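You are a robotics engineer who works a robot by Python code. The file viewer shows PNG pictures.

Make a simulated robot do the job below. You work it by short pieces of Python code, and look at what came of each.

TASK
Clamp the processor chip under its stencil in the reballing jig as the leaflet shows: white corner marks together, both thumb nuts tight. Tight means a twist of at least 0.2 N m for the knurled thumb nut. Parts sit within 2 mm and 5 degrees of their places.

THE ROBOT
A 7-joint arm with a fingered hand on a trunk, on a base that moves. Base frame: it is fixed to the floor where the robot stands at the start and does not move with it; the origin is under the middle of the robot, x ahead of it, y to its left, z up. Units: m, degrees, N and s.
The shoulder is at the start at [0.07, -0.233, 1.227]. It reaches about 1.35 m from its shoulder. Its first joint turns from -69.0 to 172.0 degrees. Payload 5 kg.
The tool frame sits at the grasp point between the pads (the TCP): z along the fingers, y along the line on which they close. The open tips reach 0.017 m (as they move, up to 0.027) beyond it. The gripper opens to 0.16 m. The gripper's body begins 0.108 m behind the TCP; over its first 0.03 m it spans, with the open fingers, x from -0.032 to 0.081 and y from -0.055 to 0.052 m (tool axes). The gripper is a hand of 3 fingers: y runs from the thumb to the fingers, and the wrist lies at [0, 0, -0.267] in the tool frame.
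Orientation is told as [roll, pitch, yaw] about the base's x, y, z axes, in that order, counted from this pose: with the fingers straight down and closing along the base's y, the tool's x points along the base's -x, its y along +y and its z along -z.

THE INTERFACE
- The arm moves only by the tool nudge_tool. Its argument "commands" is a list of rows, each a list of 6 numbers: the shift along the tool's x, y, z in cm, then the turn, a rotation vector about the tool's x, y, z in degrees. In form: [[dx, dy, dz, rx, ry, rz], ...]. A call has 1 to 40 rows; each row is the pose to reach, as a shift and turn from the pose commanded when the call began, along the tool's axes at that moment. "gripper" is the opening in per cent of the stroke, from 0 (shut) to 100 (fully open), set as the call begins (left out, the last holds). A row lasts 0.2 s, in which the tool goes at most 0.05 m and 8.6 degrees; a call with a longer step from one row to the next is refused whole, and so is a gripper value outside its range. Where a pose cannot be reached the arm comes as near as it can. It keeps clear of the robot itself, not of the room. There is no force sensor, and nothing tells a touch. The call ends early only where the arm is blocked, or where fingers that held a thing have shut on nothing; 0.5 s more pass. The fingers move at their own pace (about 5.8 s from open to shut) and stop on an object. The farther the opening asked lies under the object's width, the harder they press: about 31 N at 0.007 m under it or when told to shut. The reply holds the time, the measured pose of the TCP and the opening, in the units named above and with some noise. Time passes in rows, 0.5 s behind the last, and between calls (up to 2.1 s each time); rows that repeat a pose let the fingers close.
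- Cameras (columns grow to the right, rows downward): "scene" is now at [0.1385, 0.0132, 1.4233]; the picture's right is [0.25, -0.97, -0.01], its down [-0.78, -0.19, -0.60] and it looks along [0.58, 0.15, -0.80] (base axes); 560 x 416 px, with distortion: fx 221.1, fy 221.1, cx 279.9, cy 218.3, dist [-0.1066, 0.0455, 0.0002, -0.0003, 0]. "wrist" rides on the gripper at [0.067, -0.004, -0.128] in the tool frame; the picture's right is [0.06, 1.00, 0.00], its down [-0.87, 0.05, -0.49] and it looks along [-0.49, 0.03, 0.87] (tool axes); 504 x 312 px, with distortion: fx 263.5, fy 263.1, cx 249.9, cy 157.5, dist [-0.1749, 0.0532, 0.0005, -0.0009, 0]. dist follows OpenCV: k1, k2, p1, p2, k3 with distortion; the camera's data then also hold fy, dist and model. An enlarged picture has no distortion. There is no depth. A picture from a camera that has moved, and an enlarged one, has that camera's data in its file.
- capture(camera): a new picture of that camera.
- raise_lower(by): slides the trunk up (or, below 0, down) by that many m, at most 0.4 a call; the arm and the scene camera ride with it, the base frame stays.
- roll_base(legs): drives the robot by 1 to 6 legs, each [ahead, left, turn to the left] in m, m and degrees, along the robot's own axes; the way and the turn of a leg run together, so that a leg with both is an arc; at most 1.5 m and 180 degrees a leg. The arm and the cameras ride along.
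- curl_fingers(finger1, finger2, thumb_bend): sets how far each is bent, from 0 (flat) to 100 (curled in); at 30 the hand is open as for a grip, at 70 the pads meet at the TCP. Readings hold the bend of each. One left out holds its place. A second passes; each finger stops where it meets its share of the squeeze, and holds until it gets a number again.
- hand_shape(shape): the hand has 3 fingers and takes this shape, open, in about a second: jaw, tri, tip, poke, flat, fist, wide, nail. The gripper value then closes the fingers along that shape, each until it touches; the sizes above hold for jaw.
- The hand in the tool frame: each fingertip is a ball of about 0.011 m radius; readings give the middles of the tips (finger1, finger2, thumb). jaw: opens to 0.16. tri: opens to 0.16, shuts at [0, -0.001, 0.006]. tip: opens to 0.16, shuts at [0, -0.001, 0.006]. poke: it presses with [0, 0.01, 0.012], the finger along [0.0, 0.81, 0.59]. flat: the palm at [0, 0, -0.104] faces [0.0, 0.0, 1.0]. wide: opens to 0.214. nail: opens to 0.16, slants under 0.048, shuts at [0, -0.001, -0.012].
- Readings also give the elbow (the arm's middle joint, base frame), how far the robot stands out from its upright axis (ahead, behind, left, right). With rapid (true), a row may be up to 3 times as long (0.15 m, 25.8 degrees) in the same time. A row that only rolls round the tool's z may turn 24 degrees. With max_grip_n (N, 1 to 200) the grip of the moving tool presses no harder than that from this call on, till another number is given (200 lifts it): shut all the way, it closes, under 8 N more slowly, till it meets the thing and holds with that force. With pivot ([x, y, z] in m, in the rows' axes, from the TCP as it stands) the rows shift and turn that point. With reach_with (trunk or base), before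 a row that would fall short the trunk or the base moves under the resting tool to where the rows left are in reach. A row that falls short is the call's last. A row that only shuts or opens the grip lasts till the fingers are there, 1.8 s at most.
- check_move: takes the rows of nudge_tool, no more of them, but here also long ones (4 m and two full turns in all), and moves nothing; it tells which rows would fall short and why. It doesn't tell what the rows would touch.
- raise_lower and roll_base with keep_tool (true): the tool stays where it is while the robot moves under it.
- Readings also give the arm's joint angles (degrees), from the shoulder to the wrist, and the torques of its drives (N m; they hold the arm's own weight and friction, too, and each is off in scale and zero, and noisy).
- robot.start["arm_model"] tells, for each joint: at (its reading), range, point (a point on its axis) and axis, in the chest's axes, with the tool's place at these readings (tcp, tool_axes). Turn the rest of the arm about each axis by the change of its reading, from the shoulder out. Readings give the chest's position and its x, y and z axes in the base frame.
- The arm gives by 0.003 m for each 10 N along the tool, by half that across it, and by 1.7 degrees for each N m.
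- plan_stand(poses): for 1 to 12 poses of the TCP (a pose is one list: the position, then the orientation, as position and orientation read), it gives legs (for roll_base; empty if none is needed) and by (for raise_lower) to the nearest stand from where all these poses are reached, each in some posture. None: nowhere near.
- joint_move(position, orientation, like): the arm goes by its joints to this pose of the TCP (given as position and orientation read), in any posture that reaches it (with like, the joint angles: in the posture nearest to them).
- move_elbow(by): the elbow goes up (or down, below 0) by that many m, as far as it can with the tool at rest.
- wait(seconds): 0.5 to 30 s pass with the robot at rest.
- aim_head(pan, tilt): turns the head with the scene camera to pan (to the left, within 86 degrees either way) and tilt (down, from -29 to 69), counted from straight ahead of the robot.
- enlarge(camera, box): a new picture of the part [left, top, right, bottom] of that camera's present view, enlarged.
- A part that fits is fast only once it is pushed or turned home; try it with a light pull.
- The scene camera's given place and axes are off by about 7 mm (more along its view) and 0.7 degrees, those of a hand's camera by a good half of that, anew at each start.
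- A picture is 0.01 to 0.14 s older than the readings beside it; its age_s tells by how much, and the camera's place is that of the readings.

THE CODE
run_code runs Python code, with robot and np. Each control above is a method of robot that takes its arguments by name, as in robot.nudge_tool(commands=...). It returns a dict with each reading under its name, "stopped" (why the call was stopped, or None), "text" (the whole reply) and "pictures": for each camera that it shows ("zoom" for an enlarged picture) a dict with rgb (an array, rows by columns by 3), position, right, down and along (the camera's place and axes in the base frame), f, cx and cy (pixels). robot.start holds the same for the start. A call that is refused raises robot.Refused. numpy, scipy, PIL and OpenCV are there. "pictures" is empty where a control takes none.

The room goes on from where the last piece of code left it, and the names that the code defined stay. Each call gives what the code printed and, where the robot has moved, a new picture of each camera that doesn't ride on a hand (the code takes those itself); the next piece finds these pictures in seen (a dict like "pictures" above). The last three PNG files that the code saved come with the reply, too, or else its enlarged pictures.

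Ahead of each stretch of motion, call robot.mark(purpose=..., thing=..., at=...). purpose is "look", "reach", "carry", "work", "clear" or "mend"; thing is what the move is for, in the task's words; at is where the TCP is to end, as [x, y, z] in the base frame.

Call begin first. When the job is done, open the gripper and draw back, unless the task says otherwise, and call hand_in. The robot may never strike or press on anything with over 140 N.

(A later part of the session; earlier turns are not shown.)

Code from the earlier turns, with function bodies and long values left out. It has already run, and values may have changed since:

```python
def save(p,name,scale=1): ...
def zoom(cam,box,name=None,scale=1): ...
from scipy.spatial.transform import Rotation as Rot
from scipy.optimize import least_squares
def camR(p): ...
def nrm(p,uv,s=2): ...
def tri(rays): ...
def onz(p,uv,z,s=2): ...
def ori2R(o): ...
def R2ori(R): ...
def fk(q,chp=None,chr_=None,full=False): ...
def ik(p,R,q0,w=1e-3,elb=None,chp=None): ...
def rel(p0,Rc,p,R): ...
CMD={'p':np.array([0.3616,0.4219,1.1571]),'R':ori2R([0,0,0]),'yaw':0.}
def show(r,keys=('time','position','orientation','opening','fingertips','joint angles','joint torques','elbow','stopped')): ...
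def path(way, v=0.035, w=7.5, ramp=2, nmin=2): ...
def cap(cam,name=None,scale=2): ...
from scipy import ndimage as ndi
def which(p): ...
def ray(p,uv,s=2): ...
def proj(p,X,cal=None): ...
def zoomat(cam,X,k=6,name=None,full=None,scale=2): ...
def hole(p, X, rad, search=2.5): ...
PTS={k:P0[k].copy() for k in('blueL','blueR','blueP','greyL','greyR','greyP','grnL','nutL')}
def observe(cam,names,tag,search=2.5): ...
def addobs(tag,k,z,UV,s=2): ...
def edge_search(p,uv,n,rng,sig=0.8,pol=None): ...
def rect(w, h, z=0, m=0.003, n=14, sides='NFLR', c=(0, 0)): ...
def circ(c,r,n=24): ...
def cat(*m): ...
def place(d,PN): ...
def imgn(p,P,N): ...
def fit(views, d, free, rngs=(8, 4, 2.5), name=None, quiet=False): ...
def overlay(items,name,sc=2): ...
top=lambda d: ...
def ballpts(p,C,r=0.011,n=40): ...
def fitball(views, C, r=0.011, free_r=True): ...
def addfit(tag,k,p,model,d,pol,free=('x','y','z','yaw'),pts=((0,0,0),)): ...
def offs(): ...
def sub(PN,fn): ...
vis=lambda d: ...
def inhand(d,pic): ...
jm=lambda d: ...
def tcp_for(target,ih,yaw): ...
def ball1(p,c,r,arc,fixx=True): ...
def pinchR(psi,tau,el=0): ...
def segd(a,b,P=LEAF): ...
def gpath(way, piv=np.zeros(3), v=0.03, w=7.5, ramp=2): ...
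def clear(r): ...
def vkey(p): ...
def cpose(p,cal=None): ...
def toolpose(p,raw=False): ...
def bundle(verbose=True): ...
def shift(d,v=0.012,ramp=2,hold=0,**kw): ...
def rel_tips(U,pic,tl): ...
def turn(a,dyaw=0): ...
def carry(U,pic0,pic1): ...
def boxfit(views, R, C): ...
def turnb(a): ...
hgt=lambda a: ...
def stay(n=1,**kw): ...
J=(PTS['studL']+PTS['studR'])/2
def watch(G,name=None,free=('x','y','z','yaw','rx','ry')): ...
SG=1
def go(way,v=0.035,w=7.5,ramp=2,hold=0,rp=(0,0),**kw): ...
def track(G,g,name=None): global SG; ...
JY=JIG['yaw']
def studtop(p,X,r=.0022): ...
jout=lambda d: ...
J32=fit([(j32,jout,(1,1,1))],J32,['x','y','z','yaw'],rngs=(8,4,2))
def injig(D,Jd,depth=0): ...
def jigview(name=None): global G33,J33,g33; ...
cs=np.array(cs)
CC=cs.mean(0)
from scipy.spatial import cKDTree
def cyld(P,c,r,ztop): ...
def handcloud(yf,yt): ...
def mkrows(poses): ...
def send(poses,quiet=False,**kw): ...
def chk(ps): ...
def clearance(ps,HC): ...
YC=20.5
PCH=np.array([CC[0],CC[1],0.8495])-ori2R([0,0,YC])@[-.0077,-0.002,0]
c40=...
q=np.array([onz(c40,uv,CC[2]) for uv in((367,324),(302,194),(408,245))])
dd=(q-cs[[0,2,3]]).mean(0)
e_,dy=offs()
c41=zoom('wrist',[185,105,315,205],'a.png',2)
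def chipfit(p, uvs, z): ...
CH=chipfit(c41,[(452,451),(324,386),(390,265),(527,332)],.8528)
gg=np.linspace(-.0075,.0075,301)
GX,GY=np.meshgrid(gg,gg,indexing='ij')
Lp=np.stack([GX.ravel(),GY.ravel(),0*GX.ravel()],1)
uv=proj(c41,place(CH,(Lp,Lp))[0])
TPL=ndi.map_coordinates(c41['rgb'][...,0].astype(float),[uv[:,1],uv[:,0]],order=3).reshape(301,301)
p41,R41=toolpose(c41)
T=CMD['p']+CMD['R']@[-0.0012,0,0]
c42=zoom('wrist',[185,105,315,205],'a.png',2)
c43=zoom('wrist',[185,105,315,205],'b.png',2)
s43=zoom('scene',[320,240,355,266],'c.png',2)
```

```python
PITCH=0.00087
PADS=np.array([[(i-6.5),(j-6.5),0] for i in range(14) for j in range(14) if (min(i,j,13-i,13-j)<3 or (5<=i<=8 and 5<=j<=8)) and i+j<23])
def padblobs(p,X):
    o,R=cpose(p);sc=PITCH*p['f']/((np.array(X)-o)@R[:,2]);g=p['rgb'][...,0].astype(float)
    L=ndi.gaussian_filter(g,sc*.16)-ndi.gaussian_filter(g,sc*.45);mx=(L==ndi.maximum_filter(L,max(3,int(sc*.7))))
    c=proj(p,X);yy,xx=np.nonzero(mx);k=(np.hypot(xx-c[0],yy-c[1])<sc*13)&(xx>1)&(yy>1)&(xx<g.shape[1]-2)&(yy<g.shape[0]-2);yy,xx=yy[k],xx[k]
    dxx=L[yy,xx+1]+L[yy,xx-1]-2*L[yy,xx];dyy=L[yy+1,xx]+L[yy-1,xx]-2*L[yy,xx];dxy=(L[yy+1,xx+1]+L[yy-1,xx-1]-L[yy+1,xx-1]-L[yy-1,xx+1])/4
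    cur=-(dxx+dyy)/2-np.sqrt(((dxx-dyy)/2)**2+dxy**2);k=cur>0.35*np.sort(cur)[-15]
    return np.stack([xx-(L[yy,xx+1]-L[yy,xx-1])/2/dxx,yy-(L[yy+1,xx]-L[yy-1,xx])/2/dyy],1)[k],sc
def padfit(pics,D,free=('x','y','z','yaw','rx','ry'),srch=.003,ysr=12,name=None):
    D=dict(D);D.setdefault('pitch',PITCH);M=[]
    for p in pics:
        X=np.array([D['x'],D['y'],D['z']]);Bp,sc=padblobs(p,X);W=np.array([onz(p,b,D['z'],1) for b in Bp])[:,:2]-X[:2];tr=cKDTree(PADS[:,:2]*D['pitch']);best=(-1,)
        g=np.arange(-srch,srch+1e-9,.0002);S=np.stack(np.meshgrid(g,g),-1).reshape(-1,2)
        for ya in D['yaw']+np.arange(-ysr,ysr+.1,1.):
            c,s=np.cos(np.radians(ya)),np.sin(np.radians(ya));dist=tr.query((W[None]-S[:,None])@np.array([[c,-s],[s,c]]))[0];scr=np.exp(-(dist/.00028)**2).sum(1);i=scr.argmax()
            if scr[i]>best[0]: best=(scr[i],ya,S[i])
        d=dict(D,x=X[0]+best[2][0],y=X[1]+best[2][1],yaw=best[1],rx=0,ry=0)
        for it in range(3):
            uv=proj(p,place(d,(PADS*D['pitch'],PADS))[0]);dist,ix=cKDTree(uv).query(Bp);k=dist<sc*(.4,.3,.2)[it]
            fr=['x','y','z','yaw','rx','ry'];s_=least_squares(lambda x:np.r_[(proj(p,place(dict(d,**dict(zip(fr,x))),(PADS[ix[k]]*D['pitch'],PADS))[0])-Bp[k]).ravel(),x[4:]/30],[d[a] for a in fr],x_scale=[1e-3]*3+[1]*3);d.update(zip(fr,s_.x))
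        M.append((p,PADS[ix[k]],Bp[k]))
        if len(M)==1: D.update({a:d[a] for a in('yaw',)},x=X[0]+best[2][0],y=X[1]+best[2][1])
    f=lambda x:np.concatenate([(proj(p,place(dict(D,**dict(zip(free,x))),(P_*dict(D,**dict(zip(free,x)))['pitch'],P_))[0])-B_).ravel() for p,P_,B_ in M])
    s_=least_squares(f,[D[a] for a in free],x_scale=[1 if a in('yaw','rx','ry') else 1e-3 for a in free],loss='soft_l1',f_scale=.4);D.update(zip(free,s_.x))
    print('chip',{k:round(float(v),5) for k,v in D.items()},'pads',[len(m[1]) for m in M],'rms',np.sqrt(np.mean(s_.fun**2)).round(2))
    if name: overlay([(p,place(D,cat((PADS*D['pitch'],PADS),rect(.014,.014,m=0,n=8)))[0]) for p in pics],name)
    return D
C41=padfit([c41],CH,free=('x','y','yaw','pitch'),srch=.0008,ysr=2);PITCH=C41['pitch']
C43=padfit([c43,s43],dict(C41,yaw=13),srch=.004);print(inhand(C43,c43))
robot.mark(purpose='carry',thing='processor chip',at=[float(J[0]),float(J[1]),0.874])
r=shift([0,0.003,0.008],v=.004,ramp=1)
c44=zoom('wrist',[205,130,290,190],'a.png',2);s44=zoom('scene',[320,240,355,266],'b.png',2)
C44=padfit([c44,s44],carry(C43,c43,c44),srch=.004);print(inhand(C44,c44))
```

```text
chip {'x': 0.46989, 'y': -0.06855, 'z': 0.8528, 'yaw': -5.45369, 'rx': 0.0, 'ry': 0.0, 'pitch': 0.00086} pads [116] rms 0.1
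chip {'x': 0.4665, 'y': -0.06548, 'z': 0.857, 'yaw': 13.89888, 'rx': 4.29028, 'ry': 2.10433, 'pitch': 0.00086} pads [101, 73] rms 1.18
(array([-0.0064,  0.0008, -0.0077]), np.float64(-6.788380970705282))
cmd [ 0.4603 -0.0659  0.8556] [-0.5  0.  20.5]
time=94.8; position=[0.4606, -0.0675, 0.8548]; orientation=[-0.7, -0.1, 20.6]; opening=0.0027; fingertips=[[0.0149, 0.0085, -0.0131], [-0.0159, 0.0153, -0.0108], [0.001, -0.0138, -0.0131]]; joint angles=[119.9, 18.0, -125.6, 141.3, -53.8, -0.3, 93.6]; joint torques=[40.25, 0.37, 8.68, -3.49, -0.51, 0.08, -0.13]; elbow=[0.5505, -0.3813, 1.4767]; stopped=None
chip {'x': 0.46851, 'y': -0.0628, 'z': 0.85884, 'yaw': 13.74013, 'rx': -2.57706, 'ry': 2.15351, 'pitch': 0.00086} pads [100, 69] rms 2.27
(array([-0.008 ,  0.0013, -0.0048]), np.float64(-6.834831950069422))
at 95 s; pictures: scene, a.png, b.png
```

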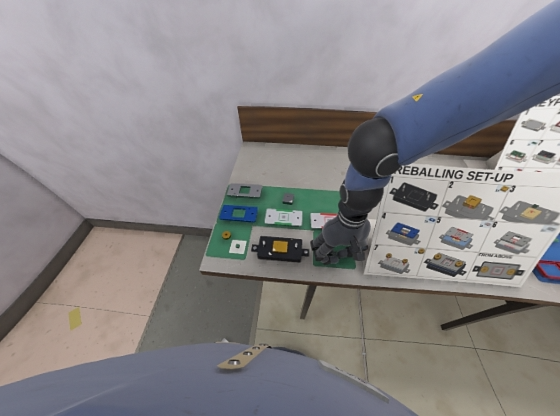

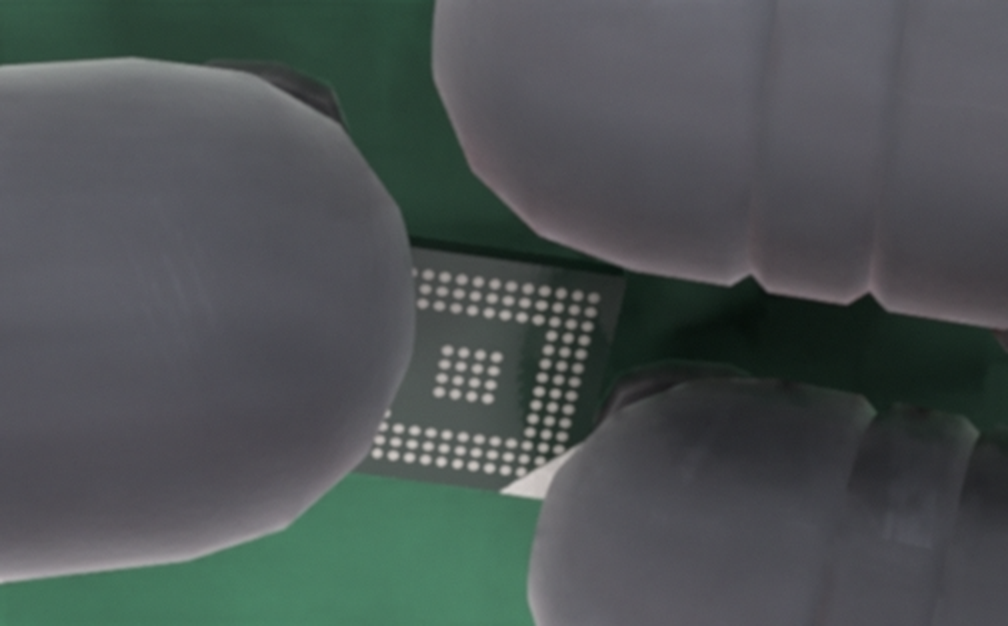

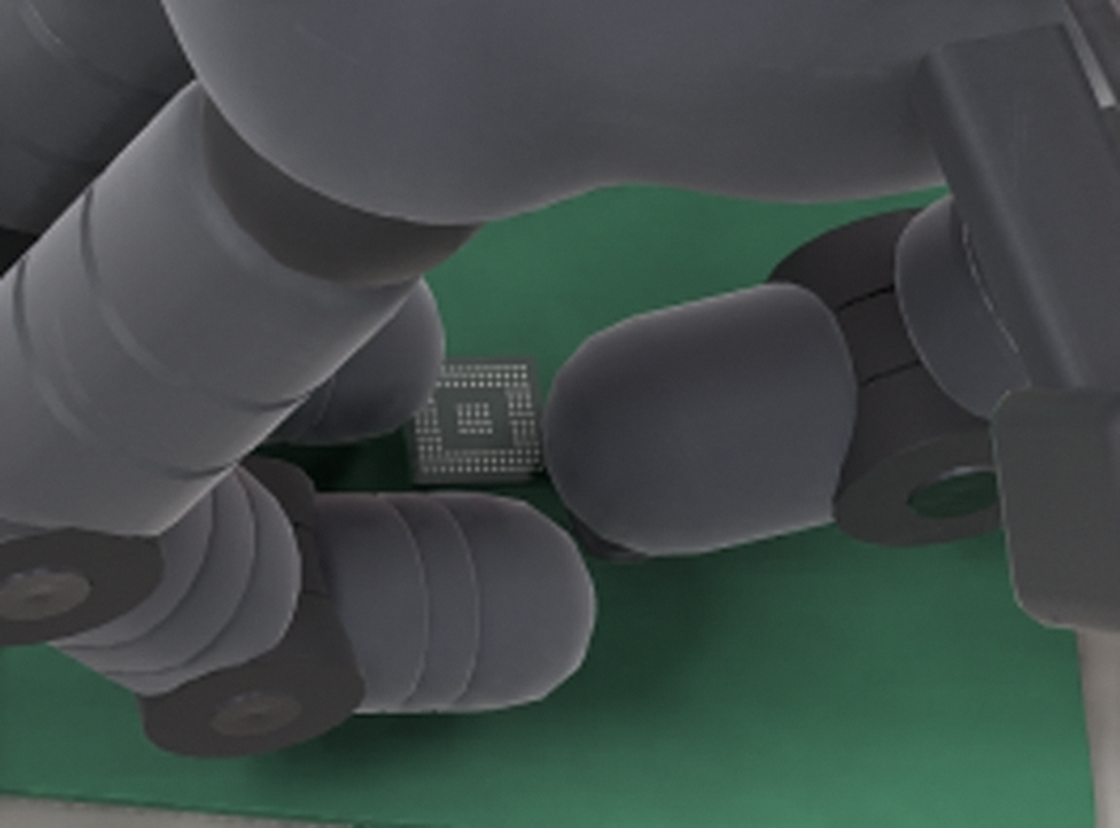

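```python
C42=padfit([c42],dict(C41,z=toolpose(c42)[0][2]+.0033,y=C41['y']-.001),free=('x','y','yaw','pitch'),srch=.002,ysr=2);print(C41['pitch'],C42['pitch'],inhand(C42,c42))
PITCH=(C41['pitch']+C42['pitch'])/2
C43=padfit([c43],dict(C42,yaw=13.8,y=C42['y']+.003,pitch=PITCH),srch=.004,ysr=2);print(inhand(C43,c43))
C44=padfit([c44],carry(C43,c43,c44),srch=.003,ysr=2);ih,dyw=inhand(C44,c44);print(ih,dyw)
YP=JY+90-dyw;T=tcp_for([J[0],J[1],0.8753+0.010],ih,YP);p=CMD['p']
way=[(p[0]-.002,p[1]+.02,0.868,22),(p[0]-.008,p[1]+.06,0.904,55),(T[0]+.002,T[1]-.012,0.906,YP-4),(T[0],T[1],0.895,YP),(*T,YP)]
clearance(path(way,v=.016,w=7)[::2],handcloud(.015,.014))
r=go(way,v=.016,w=7,ramp=3,rp=(-0.3,0),hold=1);offs()
c45=zoom('wrist',[205,130,290,190],'a.png',2);j45=zoom('wrist',[90,0,400,235],'b.png',2)
C45=padfit([c45],carry(C44,c44,c45),srch=.003,ysr=4);print(inhand(C45,c45))
```

```text
chip {'x': 0.47026, 'y': -0.07055, 'z': 0.85244, 'yaw': -5.45209, 'rx': 0.0, 'ry': 0.0, 'pitch': 0.00086} pads [116] rms 0.1
0.0008637735837038453 0.000861144104586586 (array([-0.0084, -0.0025, -0.0033]), np.float64(-25.94648888309745))
chip {'x': 0.46942, 'y': -0.06432, 'z': 0.85223, 'yaw': 13.86227, 'rx': 0.18685, 'ry': 0.1595, 'pitch': 0.00086} pads [101] rms 0.09
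(array([-0.0095,  0.0009, -0.003 ]), np.float64(-6.8249958409899385))
chip {'x': 0.46992, 'y': -0.06223, 'z': 0.85637, 'yaw': 13.72325, 'rx': -2.97181, 'ry': 0.39082, 'pitch': 0.00086} pads [100] rms 0.13
[-0.0096  0.0014 -0.0023] -6.851717375839229
[ 0.4599 -0.0613  0.8583] 21 leaf 11 nutR 26 studs 32 pin 52
[ 0.4575 -0.0396  0.8734] 24 leaf 30 nutR 28 studs 25 pin 46
[ 0.4545 -0.0234  0.8926] 37 leaf 51 nutR 45 studs 18 pin 45
[ 0.4527 -0.0104  0.9031] 51 leaf 73 nutR 59 studs 23 pin 50
[0.4518 0.0086 0.9048] 65 leaf 94 nutR 69 studs 19 pin 44
[0.4514 0.0294 0.9055] 79 leaf 101 nutR 86 studs 13 pin 37
[0.4509 0.0531 0.9059] 93 leaf 116 nutR 113 studs 16 pin 25
[0.4485 0.0809 0.8987] 105 leaf 145 nutR 137 studs 14 pin 23
[0.4482 0.0823 0.883 ] 105 leaf 145 nutR 133 studs 8 pin 14
cmd [0.4482 0.0823 0.883 ] [ -0.3    0.   105.37]
time=98.8; position=[0.4483, 0.0821, 0.8836]; orientation=[-0.4, -0.3, 105.2]; opening=0.0024; fingertips=[[0.0149, 0.0085, -0.0131], [-0.0151, 0.014, -0.0115], [0.0002, -0.0139, -0.0119]]; joint angles=[122.0, 2.7, -117.7, 133.5, -50.8, 6.6, 20.1]; joint torques=[40.4, 9.3, 9.67, -5.14, -0.55, -0.18, -0.12]; elbow=[0.5577, -0.2253, 1.5123]; stopped=None
actual [0.4478 0.0827 0.8816] [ -0.47  -0.29 105.27] cmd-actual mm [ 0.3 -0.4  1.4] 0.1
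chip {'x': 0.44476, 'y': 0.09164, 'z': 0.88389, 'yaw': 98.45119, 'rx': 0.61742, 'ry': 0.40416, 'pitch': 0.00086} pads [99] rms 0.1
(array([-0.0095,  0.0006, -0.0022]), np.float64(-6.814332475622379))
at 99 s; pictures: scene, a.png, b.png
```

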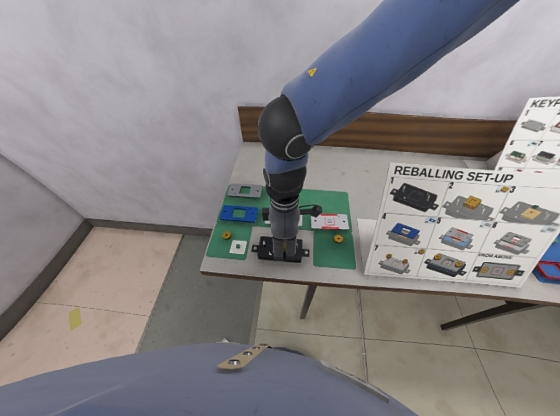

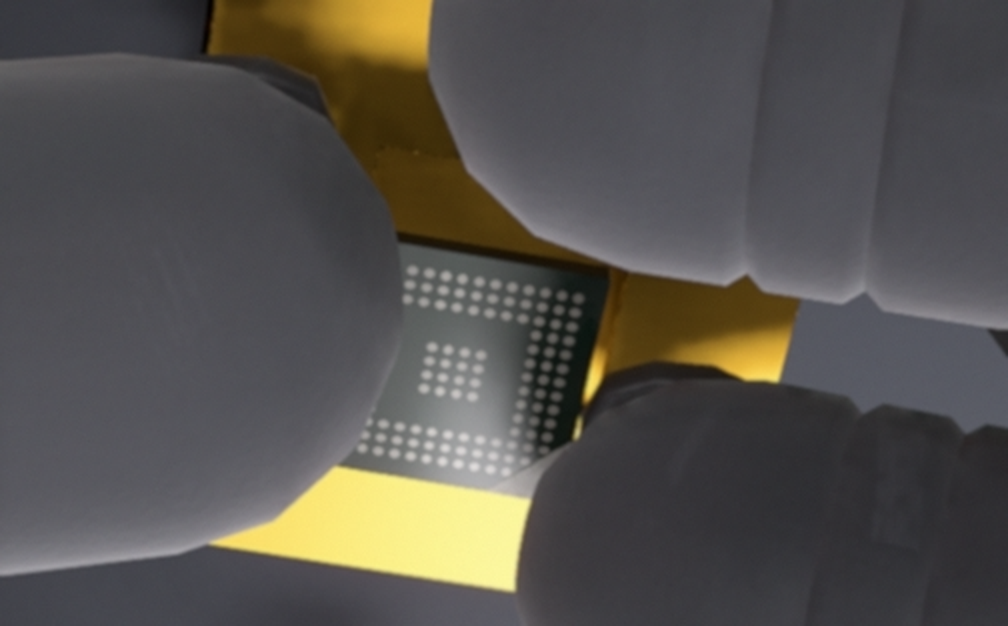

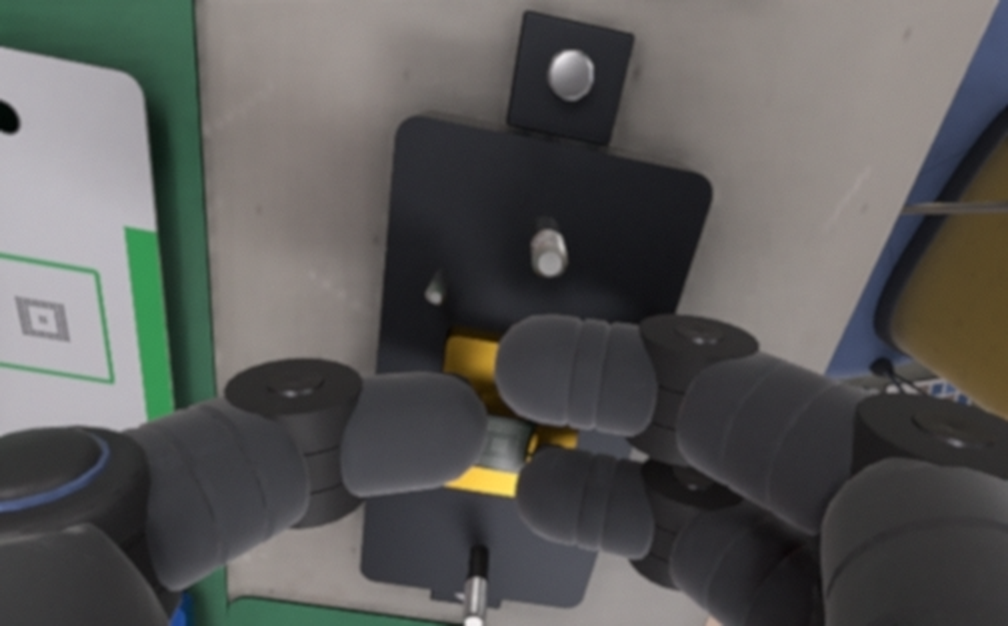

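```python
joutR=lambda d:sub(rect(d['w'],d['h'],m=.007,n=40),lambda q:(abs(q[0])>.032 and (q[1]<-.028 or (q[1]>.035 and q[0]>0) or q[1]>.046)) or (abs(q[1])>.061 and abs(q[0])>.014))
JJ=dict(J32);CHP,cpic=C45,c45
def chipview(name=None):
    global JJ,CHP,cpic,GI
    c=zoom('wrist',[205,130,290,190],name,2);j=zoom('wrist',[90,0,400,245]);gi=zoom('wrist',[185,105,315,205])
    CHP=padfit([c],carry(CHP,cpic,c),srch=.003,ysr=4);cpic=c
    JJ=fit([(j,joutR,(1,1,1))],JJ,['x','y','z','yaw'],rngs=(8,4,2))
    GI=fit([(gi,lambda d:sub(rect(d['w'],d['h'],n=30),lambda q:(q[1]>.0195 and -.004<q[0]<.006) or (q[0]>.017 and q[1]<-.013)or (q[1]<-.0195 and q[0]>.009)or(q[0]<-.017 and -.004<q[1]<.003)),(-1,0,1))],dict(x=JJ['x'],y=JJ['y'],z=JJ['z']+.0062,yaw=JJ['yaw']-.19,w=.0401,h=.0341),['x','y'],rngs=(8,4,2))
    injig(GI,JJ);print(inhand(CHP,c))
    return injig(CHP,GI,.0012)
d_,dy=chipview()
T=CMD['p']-d_+[0,0,0.0015]
r=go([(T[0],T[1],T[2]+.003,CMD['yaw']-dy),(*T,CMD['yaw']-dy)],v=.003,ramp=1,rp=(-0.3,0),hold=1)
d_,dy=chipview('a.png')
```

```text
chip {'x': 0.44476, 'y': 0.09164, 'z': 0.88389, 'yaw': 98.4464, 'rx': 0.60106, 'ry': 0.40656, 'pitch': 0.00086} pads [99] rms 0.1
{'x': 0.4434, 'y': 0.0913, 'z': 0.8685, 'yaw': 8.4817, 'w': 0.124, 'h': 0.066, 'pw': 0.041, 'ph': 0.035} med res 0.1 n 69
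{'x': 0.4431, 'y': 0.0913, 'z': 0.8747, 'yaw': 8.2917, 'w': 0.0401, 'h': 0.0341} med res 0.2 n 26
rel. jig (away,left,up) mm [-0.24  0.02  6.2 ] yaw -0.19
(array([-0.0095,  0.0006, -0.0022]), np.float64(-6.819126235440351))
rel. jig (away,left,up) mm [1.65 0.12 7.96] yaw 0.15
cmd [0.4466 0.082  0.8766] [ -0.3    0.   105.21]
time=99.9; position=[0.4466, 0.0821, 0.8777]; orientation=[-0.4, 0.2, 105.2]; opening=0.0024; fingertips=[[0.0149, 0.0085, -0.0131], [-0.0151, 0.014, -0.0115], [0.0002, -0.0139, -0.0119]]; joint angles=[121.5, 2.1, -117.9, 133.4, -51.0, 6.2, 20.4]; joint torques=[40.01, 8.1, 9.24, -4.78, -0.51, -0.16, -0.1]; elbow=[0.5573, -0.2196, 1.5068]; stopped=None
chip {'x': 0.44304, 'y': 0.09109, 'z': 0.87817, 'yaw': 98.36722, 'rx': 0.68972, 'ry': 0.75743, 'pitch': 0.00086} pads [99] rms 0.11
{'x': 0.4435, 'y': 0.0911, 'z': 0.8685, 'yaw': 8.4173, 'w': 0.124, 'h': 0.066, 'pw': 0.041, 'ph': 0.035} med res 0.2 n 68
{'x': 0.4434, 'y': 0.091, 'z': 0.8747, 'yaw': 8.2273, 'w': 0.0401, 'h': 0.0341} med res 0.28 n 23
rel. jig (away,left,up) mm [-0.17 -0.11  6.2 ] yaw -0.19
(array([-0.0095,  0.0006, -0.0023]), np.float64(-6.81774724746586))
rel. jig (away,left,up) mm [-0.31  0.12  2.28] yaw 0.14
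at 100 s; pictures: scene, a.png
```

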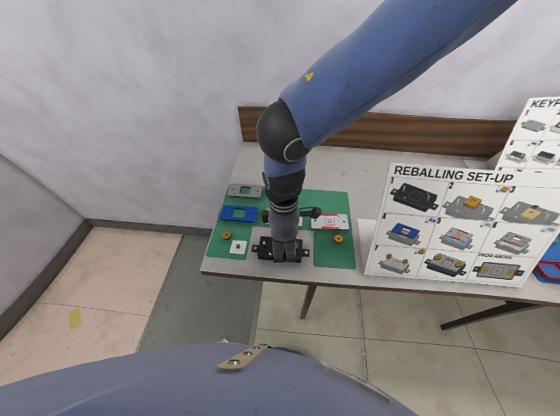

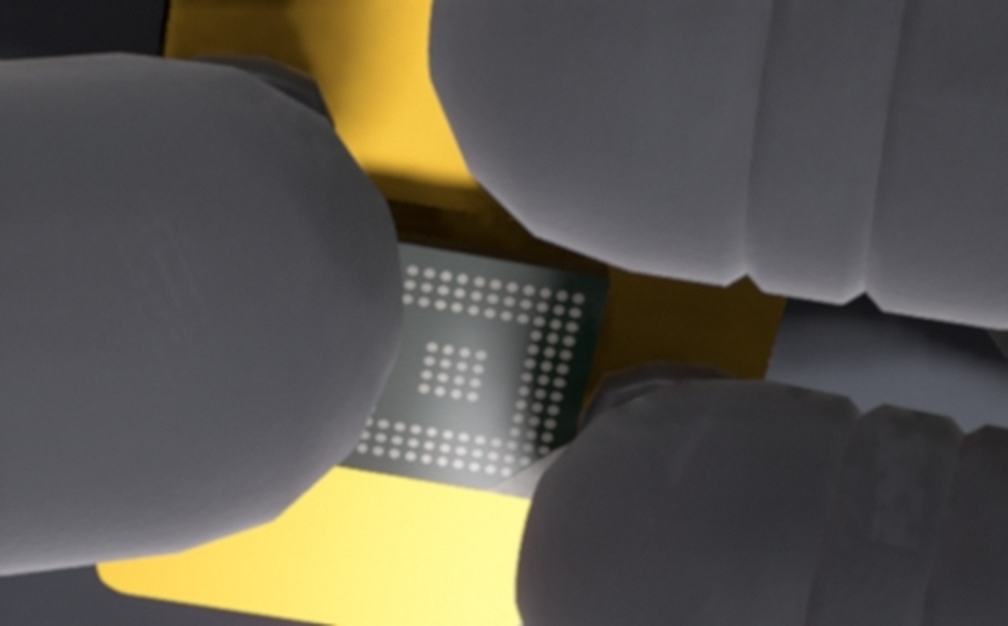

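```python
r=shift([0.00025,-0.0001,-0.0027],v=.0015,ramp=1,hold=1)
d_,dy=chipview()
save(np.clip(255*(cpic['rgb']/255.)**.5,0,255).astype(np.uint8),'a.png',2)
```

```text
cmd [0.4468 0.0819 0.8739] [ -0.3    0.   105.21]
time=100.8; position=[0.4474, 0.0812, 0.8755]; orientation=[-0.4, 0.1, 105.2]; opening=0.0026; fingertips=[[0.0149, 0.0085, -0.0131], [-0.0151, 0.014, -0.0115], [0.0002, -0.0139, -0.0119]]; joint angles=[121.3, 2.1, -118.1, 133.3, -51.0, 5.9, 20.3]; joint torques=[40.28, 8.01, 8.89, -4.81, -0.52, 0.07, -0.08]; elbow=[0.5574, -0.2199, 1.5063]; stopped=None
chip {'x': 0.44358, 'y': 0.09037, 'z': 0.87662, 'yaw': 98.43847, 'rx': 1.24464, 'ry': 0.86873, 'pitch': 0.00086} pads [91] rms 0.1
{'x': 0.4443, 'y': 0.0906, 'z': 0.8691, 'yaw': 8.4798, 'w': 0.124, 'h': 0.066, 'pw': 0.041, 'ph': 0.035} med res 0.04 n 69
{'x': 0.4442, 'y': 0.0905, 'z': 0.8753, 'yaw': 8.2898, 'w': 0.0401, 'h': 0.0341} med res 0.26 n 21
rel. jig (away,left,up) mm [-0.06 -0.15  6.2 ] yaw -0.19
(array([-0.0095,  0.0013, -0.0024]), np.float64(-6.811653121276024))
rel. jig (away,left,up) mm [-0.67 -0.01  0.11] yaw 0.15
at 101 s; pictures: scene, a.png
```

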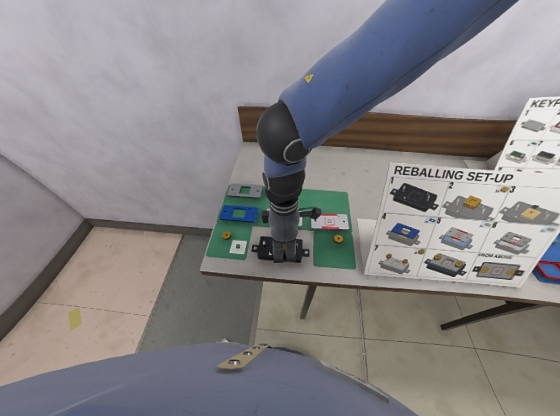

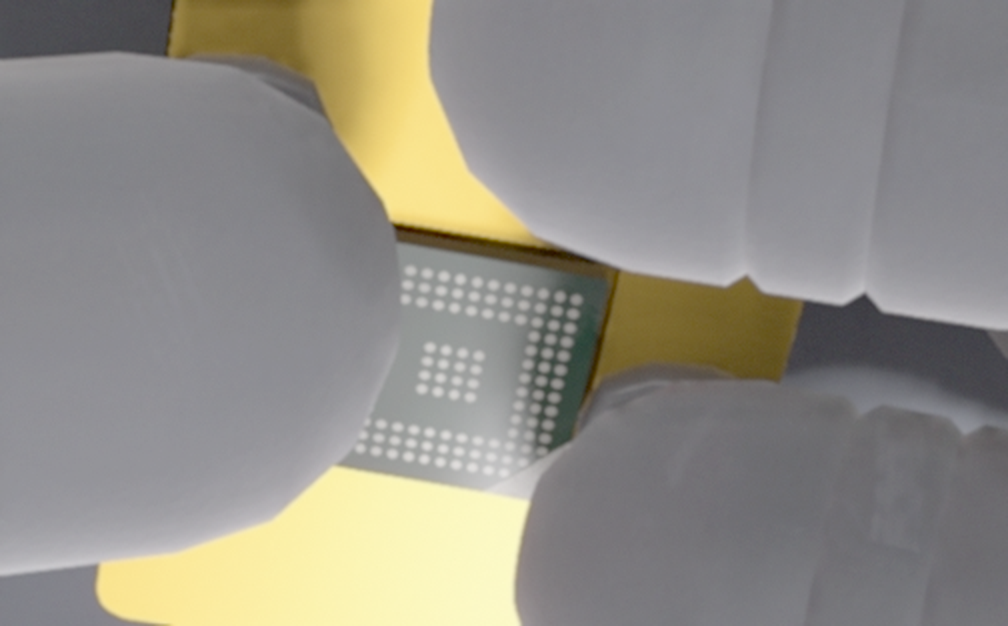

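```python
robot.mark(purpose='clear',thing='processor chip',at=[float(x) for x in CMD['p']])
r=stay(1,gripper=13)
c47=zoom('wrist',[205,130,290,190]);save(np.clip(255*(c47['rgb']/255.)**.7,0,255).astype(np.uint8),'a.png',2)
gi=zoom('wrist',[185,105,315,205],'b.png',2)
C47=padfit([c47],dict(CHP,x=GI['x'],y=GI['y'],z=GI['z']),srch=.0006,ysr=3);print(inhand(C47,c47))
GI=fit([(gi,lambda d:sub(rect(d['w'],d['h'],n=30),lambda q:(q[1]>.0195 and -.004<q[0]<.012) or (q[0]>.017 and q[1]<-.013)or (q[1]<-.0195 and q[0]>.0)or(q[0]<-.017 and -.004<q[1]<.003)),(-1,0,1))],GI,['x','y','z','yaw'],rngs=(8,4,2));injig(C47,GI)
```

```text
cmd [0.4468 0.0819 0.8739] [ -0.3    0.   105.21]
time=102.3; position=[0.4471, 0.0808, 0.8753]; orientation=[-0.4, 0.1, 105.2]; opening=0.0218; fingertips=[[0.0146, 0.0207, -0.0113], [-0.0161, 0.0211, -0.0116], [0.0002, -0.023, -0.0137]]; joint angles=[121.3, 2.1, -118.1, 133.4, -51.0, 5.9, 20.3]; joint torques=[40.09, 8.89, 9.5, -5.3, -0.5, -0.11, -0.1]; elbow=[0.5606, -0.2227, 1.5079]; stopped=None
chip {'x': 0.44477, 'y': 0.09123, 'z': 0.87494, 'yaw': 99.36884, 'rx': -0.06691, 'ry': -0.06398, 'pitch': 0.00086} pads [116] rms 0.07
(array([-0.0103, -0.0003, -0.0009]), np.float64(-5.900878743089464))
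{'x': 0.4449, 'y': 0.0901, 'z': 0.8755, 'yaw': 8.1854, 'w': 0.0401, 'h': 0.0341} med res 0.09 n 38
rel. jig (away,left,up) mm [ 0.05  1.15 -0.6 ] yaw 1.18
at 102 s; pictures: scene, a.png, b.png
```

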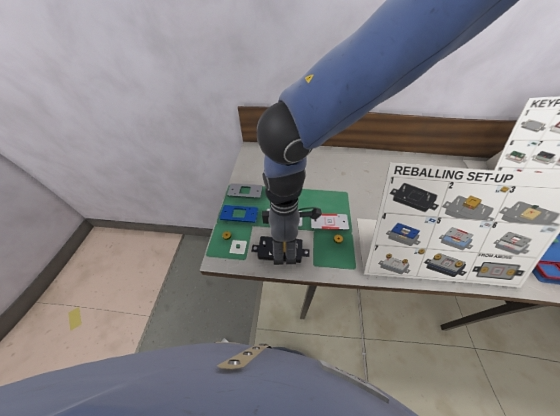

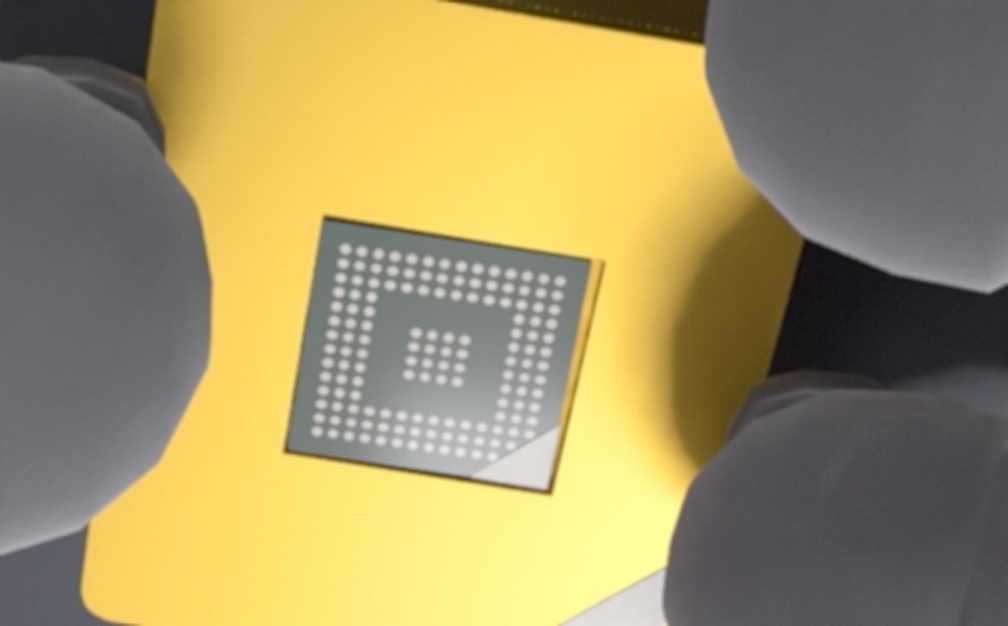

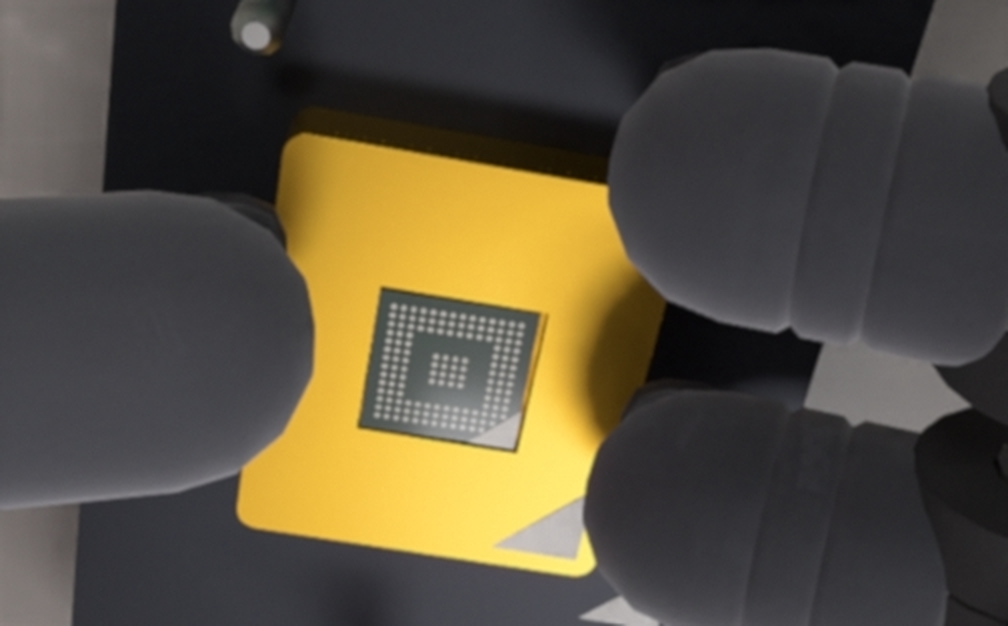

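```python
BC=(PTS['blueL']+PTS['blueR'])/2;BY=np.degrees(np.arctan2(*(PTS['blueL']-PTS['blueR'])[[1,0]]))-90;print(BC,BY)
p=CMD['p'].copy()
r=go([(p[0],p[1],0.89,CMD['yaw'])],v=.01,ramp=1,quiet=True)
robot.mark(purpose='reach',thing='blue spacer plate',at=[float(BC[0]),float(BC[1]),0.868])
r=go([(p[0]+.002,p[1]+.003,0.915,105),(p[0]+.03,p[1]+.055,0.925,103)],v=.03,gripper=33,max_grip_n=200)
k1=zoom('wrist',[60,90,450,240],'a.png',2)
r=go([(BC[0]-.01,BC[1]-.02,0.915,BY+90.3),(BC[0],BC[1],0.895,BY+90)],v=.03,gripper=37,hold=1)
k2=zoom('wrist',[60,90,450,240],'b.png',2);offs();b50=zoom('wrist',[90,0,400,245],'c.png',2)
```

```text
[0.5363 0.2513 0.8654] 8.465371625485446
cmd [0.4768 0.1369 0.925 ] [  0.   0. 103.]
time=104.6; position=[0.4765, 0.1369, 0.926]; orientation=[0.0, 0.0, 102.8]; opening=0.0517; fingertips=[[0.0147, 0.0358, -0.0085], [-0.0148, 0.0361, -0.0076], [-0.0005, -0.0379, -0.0094]]; joint angles=[124.3, 0.4, -113.7, 126.3, -52.4, 14.7, 20.7]; joint torques=[40.57, 12.02, 10.13, -7.79, -0.38, -0.01, -0.13]; elbow=[0.5422, -0.2034, 1.5281]; stopped=None
cmd [0.5363 0.2513 0.895 ] [ 0.    0.   98.47]
time=106.7; position=[0.5361, 0.2514, 0.8963]; orientation=[0.0, 0.1, 98.8]; opening=0.0592; fingertips=[[0.0149, 0.0396, -0.0034], [-0.0152, 0.0399, -0.0031], [-0.0002, -0.0426, -0.003]]; joint angles=[120.2, -9.4, -115.1, 109.3, -52.7, 18.5, 19.4]; joint torques=[43.0, 15.32, 11.61, -8.59, -0.35, -0.1, -0.14]; elbow=[0.554, -0.1063, 1.4894]; stopped=None
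actual [0.5362 0.252  0.8937] [-0.03 -0.09 98.68] cmd-actual mm [ 0.1 -0.8  1.3] -0.21
at 107 s; pictures: scene, a.png, b.png, c.png
```

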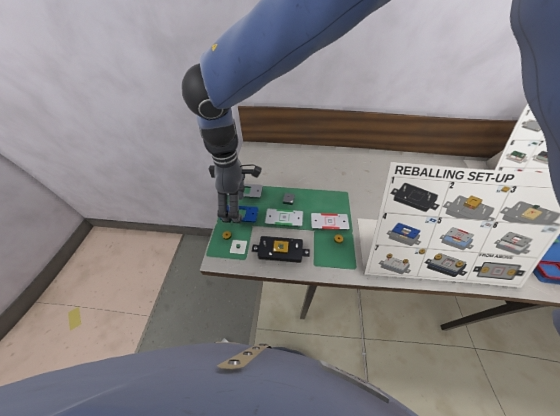

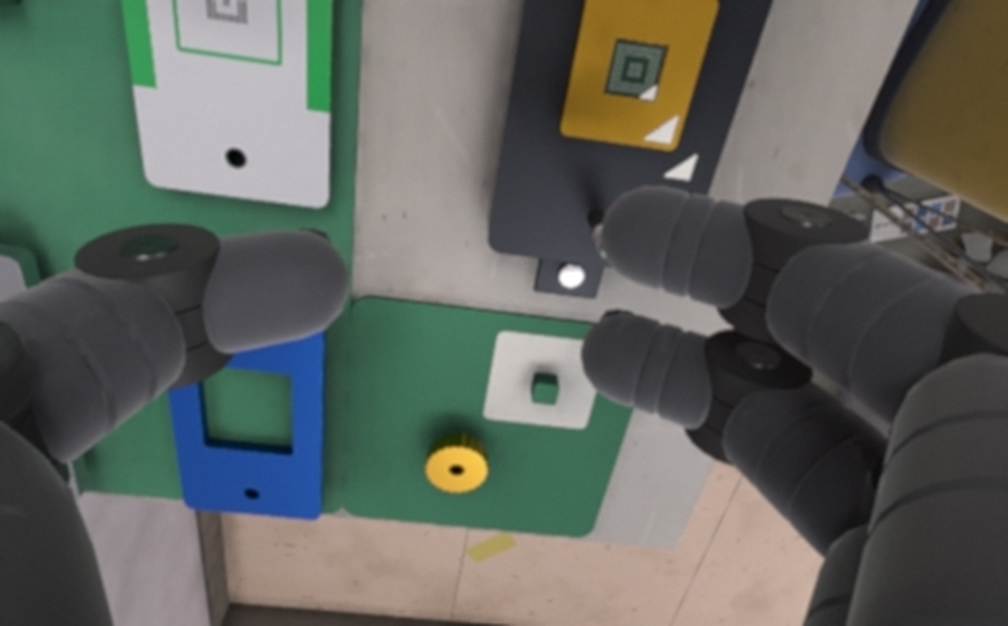

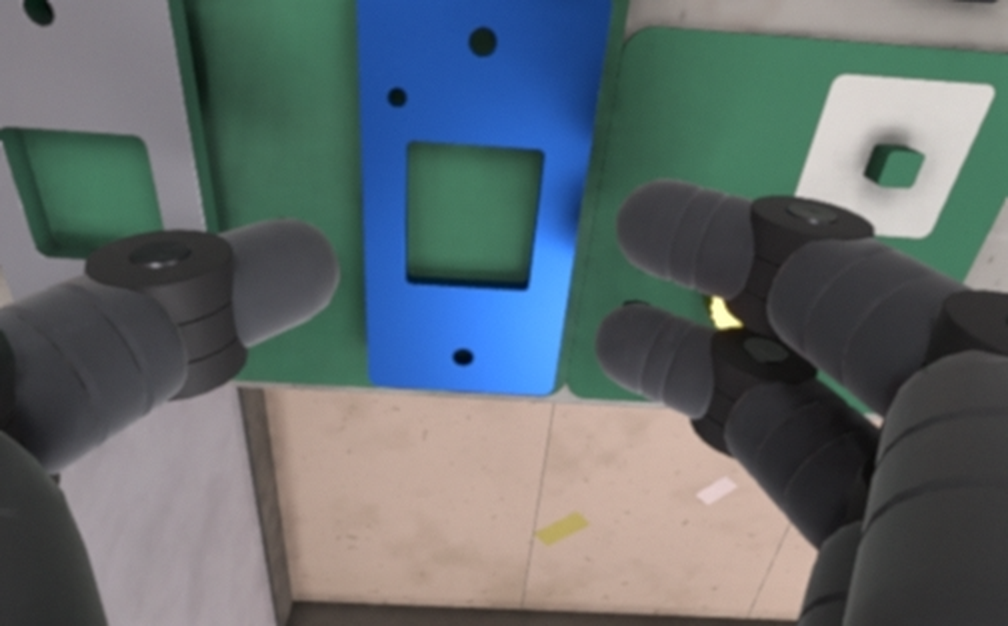

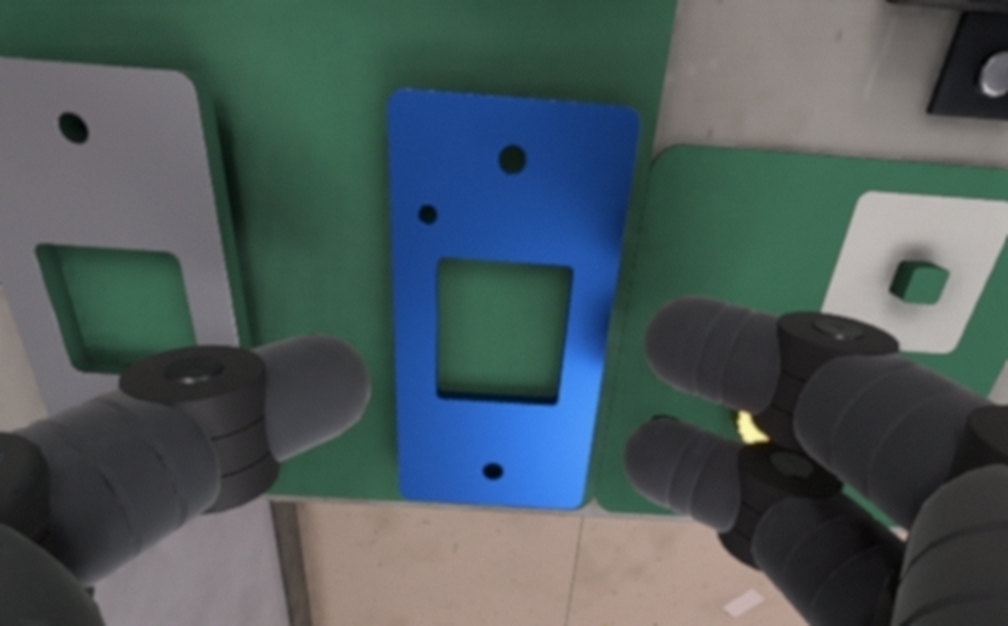

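```python
def holes(d,which_='LRP',n=24):
    m={'L':circ([0,.045,0],d['rh'],n),'R':circ([0,-.045,0],d['rh'],n),'P':circ([.02,-.031,0],d['rp'],n)};return cat(*[m[k] for k in which_])
BL0=dict(x=BC[0],y=BC[1],z=BC[2],yaw=BY,rx=0,ry=0,w=.116,h=.058,ww=.042,wh=.036,rh=.0034,rp=.0025)
BLU=fit([(b50,lambda d:rect(d['w'],d['h'],m=.007,n=24),(0,1,-1))],BL0,['x','y','z','yaw'])
BLU=fit([(b50,lambda d:rect(d['ww'],d['wh'],sides='NFR'),(0,-1,1)),(b50,holes,(0,0,1))],BLU,['ww','wh','rh','rp'],rngs=(4,2))
RB_=Rot.from_euler('z',BY,degrees=True).as_matrix();print('pin hole',(PTS['blueP']-BC)@RB_,'pin',(PTS['pin']-J)@RB_)
bb=[ball1(k2,[.015,.04,-.003],.0103,(110,250)),ball1(k2,[-.015,.04,-.003],.0103,(110,230)),ball1(k2,[0,-.042,-.004],.0116,(-50,70))];print(bb)
print(inhand(BLU,b50))
zoom('wrist',[140,115,200,165],'a.png',2);zoom('wrist',[280,135,340,185],'b.png',2);zoom('scene',[212,195,262,232],'c.png',2);
```

```text
{'x': 0.5366, 'y': 0.2514, 'z': 0.8652, 'yaw': 8.4095, 'rx': 0.0, 'ry': 0.0, 'w': 0.116, 'h': 0.058, 'ww': 0.042, 'wh': 0.036, 'rh': 0.0034, 'rp': 0.0025} med res 0.01 n 96
{'x': 0.5366, 'y': 0.2514, 'z': 0.8652, 'yaw': 8.4095, 'rx': 0.0, 'ry': 0.0, 'w': 0.116, 'h': 0.058, 'ww': 0.041, 'wh': 0.0347, 'rh': 0.003, 'rp': 0.0021} med res 0.24 n 114
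pin hole [ 0.02   -0.031   0.0001] pin [ 0.02   -0.0311 -0.0118]
[array([ 0.015 ,  0.0412, -0.0046]), array([-0.015 ,  0.0416, -0.0033]), array([ 0.    , -0.0405, -0.0053])]
(array([ 0.0007, -0.0003,  0.0285]), np.float64(-90.26870760486449))
at 107 s; pictures: a.png, b.png, c.png
```

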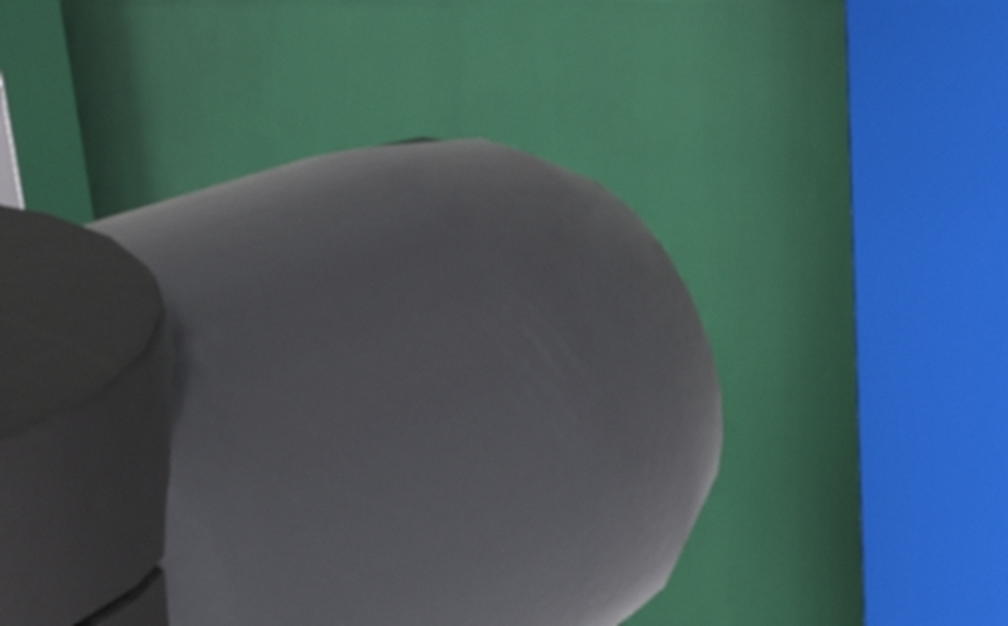

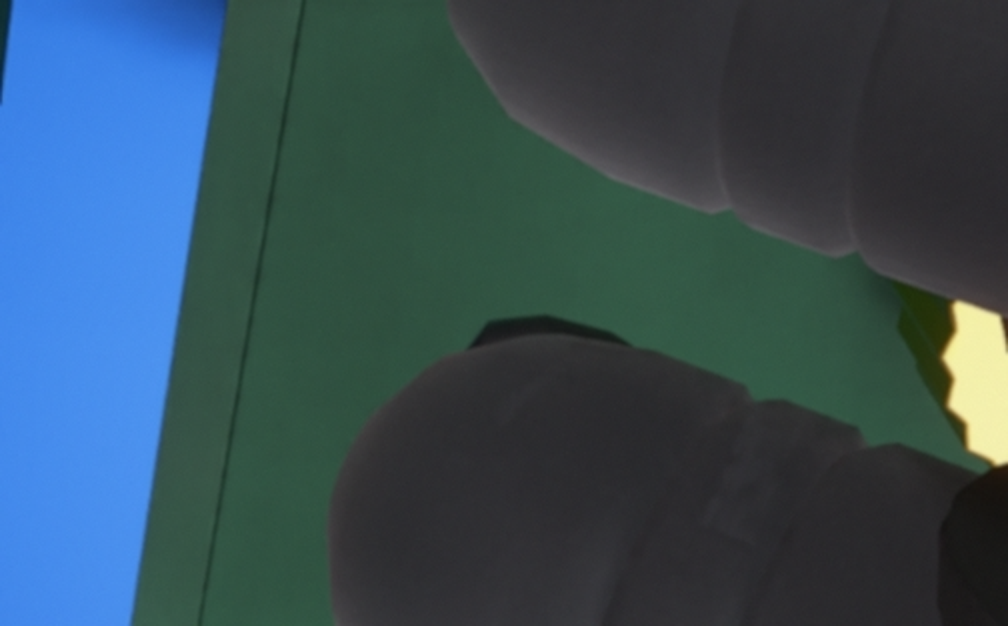

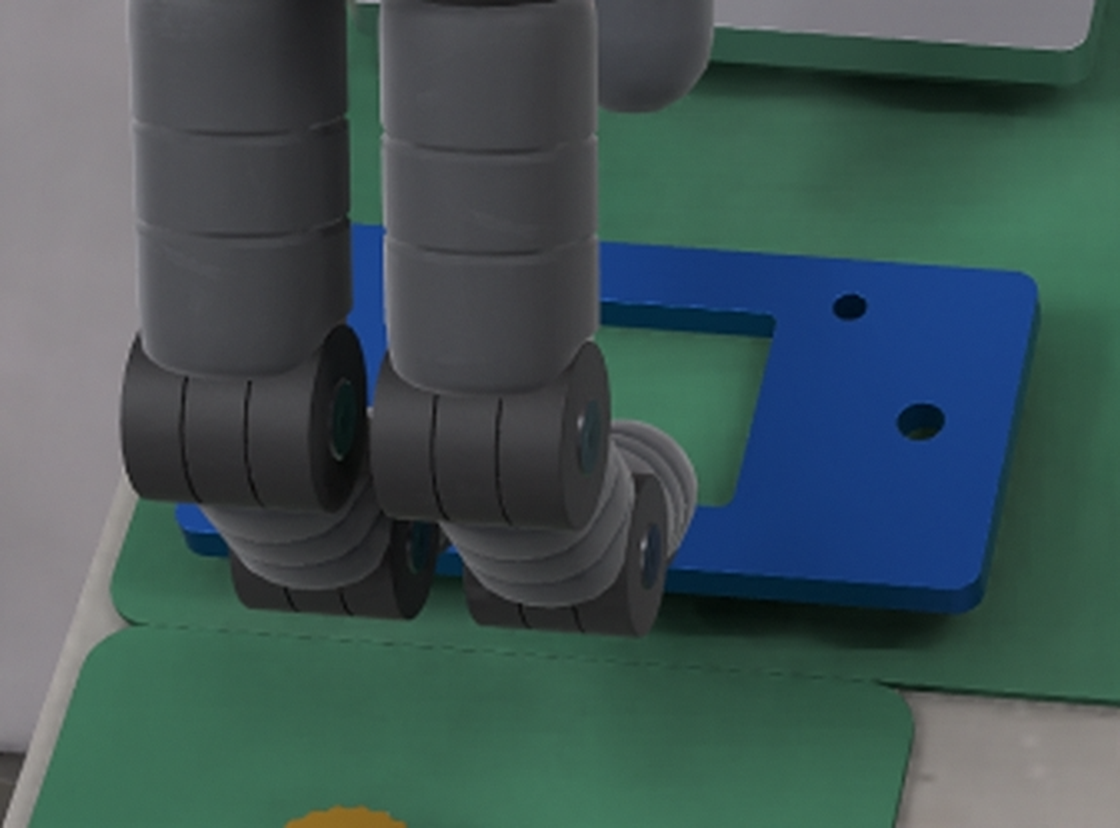

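```python
ih,dyw=inhand(BLU,b50);T=CMD['p']+CMD['R']@[ih[0],ih[1]-.0011,0];T[2]=0.8563;Y=CMD['yaw']+dyw+90
r=go([(T[0],T[1],0.878,Y),(*T,Y)],v=.009,ramp=3);offs()
pout=lambda d:sub(rect(d['w'],d['h'],m=.007,n=40),lambda q:abs(q[1])>.029 or (q[0]*SG>0 and abs(q[1])>.019))
def plate(D,pol,name=None,free=('x','y','z','yaw','rx','ry')):
    global SG
    g=zoom('wrist',[90,15,400,260],name,2);SG=1 if abs((R2ori(toolpose(g)[1])[2]-90-D['yaw']+180)%360-180)<90 else -1
    D=fit([(g,pout,pol)],D,list(free),rngs=(12,6,3,2));print('   in hand',inhand(D,g));return D,g
def tipsrel(D,g,r):
    p9,R9=toolpose(g);RU=Rot.from_euler('xyz',[D['rx'],D['ry'],D['yaw']],degrees=True).as_matrix();print('tips rel. top',[((p9+R9@b-[D['x'],D['y'],D['z']])@RU*1e3).round(1) for b in np.array(r['fingertips'])])
B51,b51=plate(BLU,(0,1,-1),'a.png');tipsrel(B51,b51,r)
r=stay(5,gripper=0,max_grip_n=7);offs()
B52,b52=plate(B51,(0,1,-1),'b.png');tipsrel(B52,b52,r)
```

```text
cmd [0.5378 0.2507 0.8563] [ 0.   0.  98.2]
time=108.6; position=[0.5399, 0.2496, 0.8615]; orientation=[-0.2, -0.1, 98.3]; opening=0.0592; fingertips=[[0.0143, 0.04, -0.0032], [-0.0149, 0.0404, -0.0032], [0.0002, -0.0406, -0.0049]]; joint angles=[117.8, -10.3, -117.3, 108.8, -51.7, 15.5, 19.6]; joint torques=[39.29, 12.33, 8.63, -7.36, -0.14, 0.17, -0.04]; elbow=[0.5612, -0.0979, 1.467]; stopped=None
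actual [0.5392 0.2514 0.8606] [-0.4  -0.27 98.19] cmd-actual mm [-1.4 -0.6 -4.3] 0.01
{'x': 0.537, 'y': 0.2522, 'z': 0.8661, 'yaw': 8.3155, 'rx': 0.063, 'ry': 0.1787, 'w': 0.116, 'h': 0.058, 'ww': 0.041, 'wh': 0.0347, 'rh': 0.003, 'rp': 0.0021} med res 0.01 n 124
   in hand (array([-0.0011,  0.0021, -0.0056]), np.float64(-89.87424241729296))
tips rel. top [array([-37.9, -15.3,  -2.8]), array([-38.3,  13.9,  -2.7]), array([42.7, -1.4, -0.2])]
cmd [0.5378 0.2507 0.8563] [ 0.   0.  98.2]
time=110.2; position=[0.5389, 0.2503, 0.86]; orientation=[-0.1, -0.1, 98.2]; opening=0.0567; fingertips=[[0.0147, 0.0375, -0.0049], [-0.0154, 0.0382, -0.0048], [-0.0004, -0.039, -0.0078]]; joint angles=[117.6, -10.3, -117.4, 108.7, -51.6, 15.6, 19.6]; joint torques=[42.9, 14.1, 9.84, -7.34, -0.89, -0.12, -0.13]; elbow=[0.5623, -0.0985, 1.4642]; stopped=None
actual [0.5386 0.2508 0.8578] [-0.08 -0.22 98.17] cmd-actual mm [-0.8 -0.  -1.5] 0.03
{'x': 0.5375, 'y': 0.2517, 'z': 0.8655, 'yaw': 8.2422, 'rx': 0.0801, 'ry': 0.3952, 'w': 0.116, 'h': 0.058, 'ww': 0.041, 'wh': 0.0347, 'rh': 0.003, 'rp': 0.0021} med res 0.02 n 124
   in hand (array([-0.0011,  0.001 , -0.0078]), np.float64(-89.92540346031682))
tips rel. top [array([-36.5, -15.8,  -3.2]), array([-37.2,  14.3,  -3.2]), array([40. , -0.8,  0.4])]
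at 110 s; pictures: scene, a.png, b.png
```

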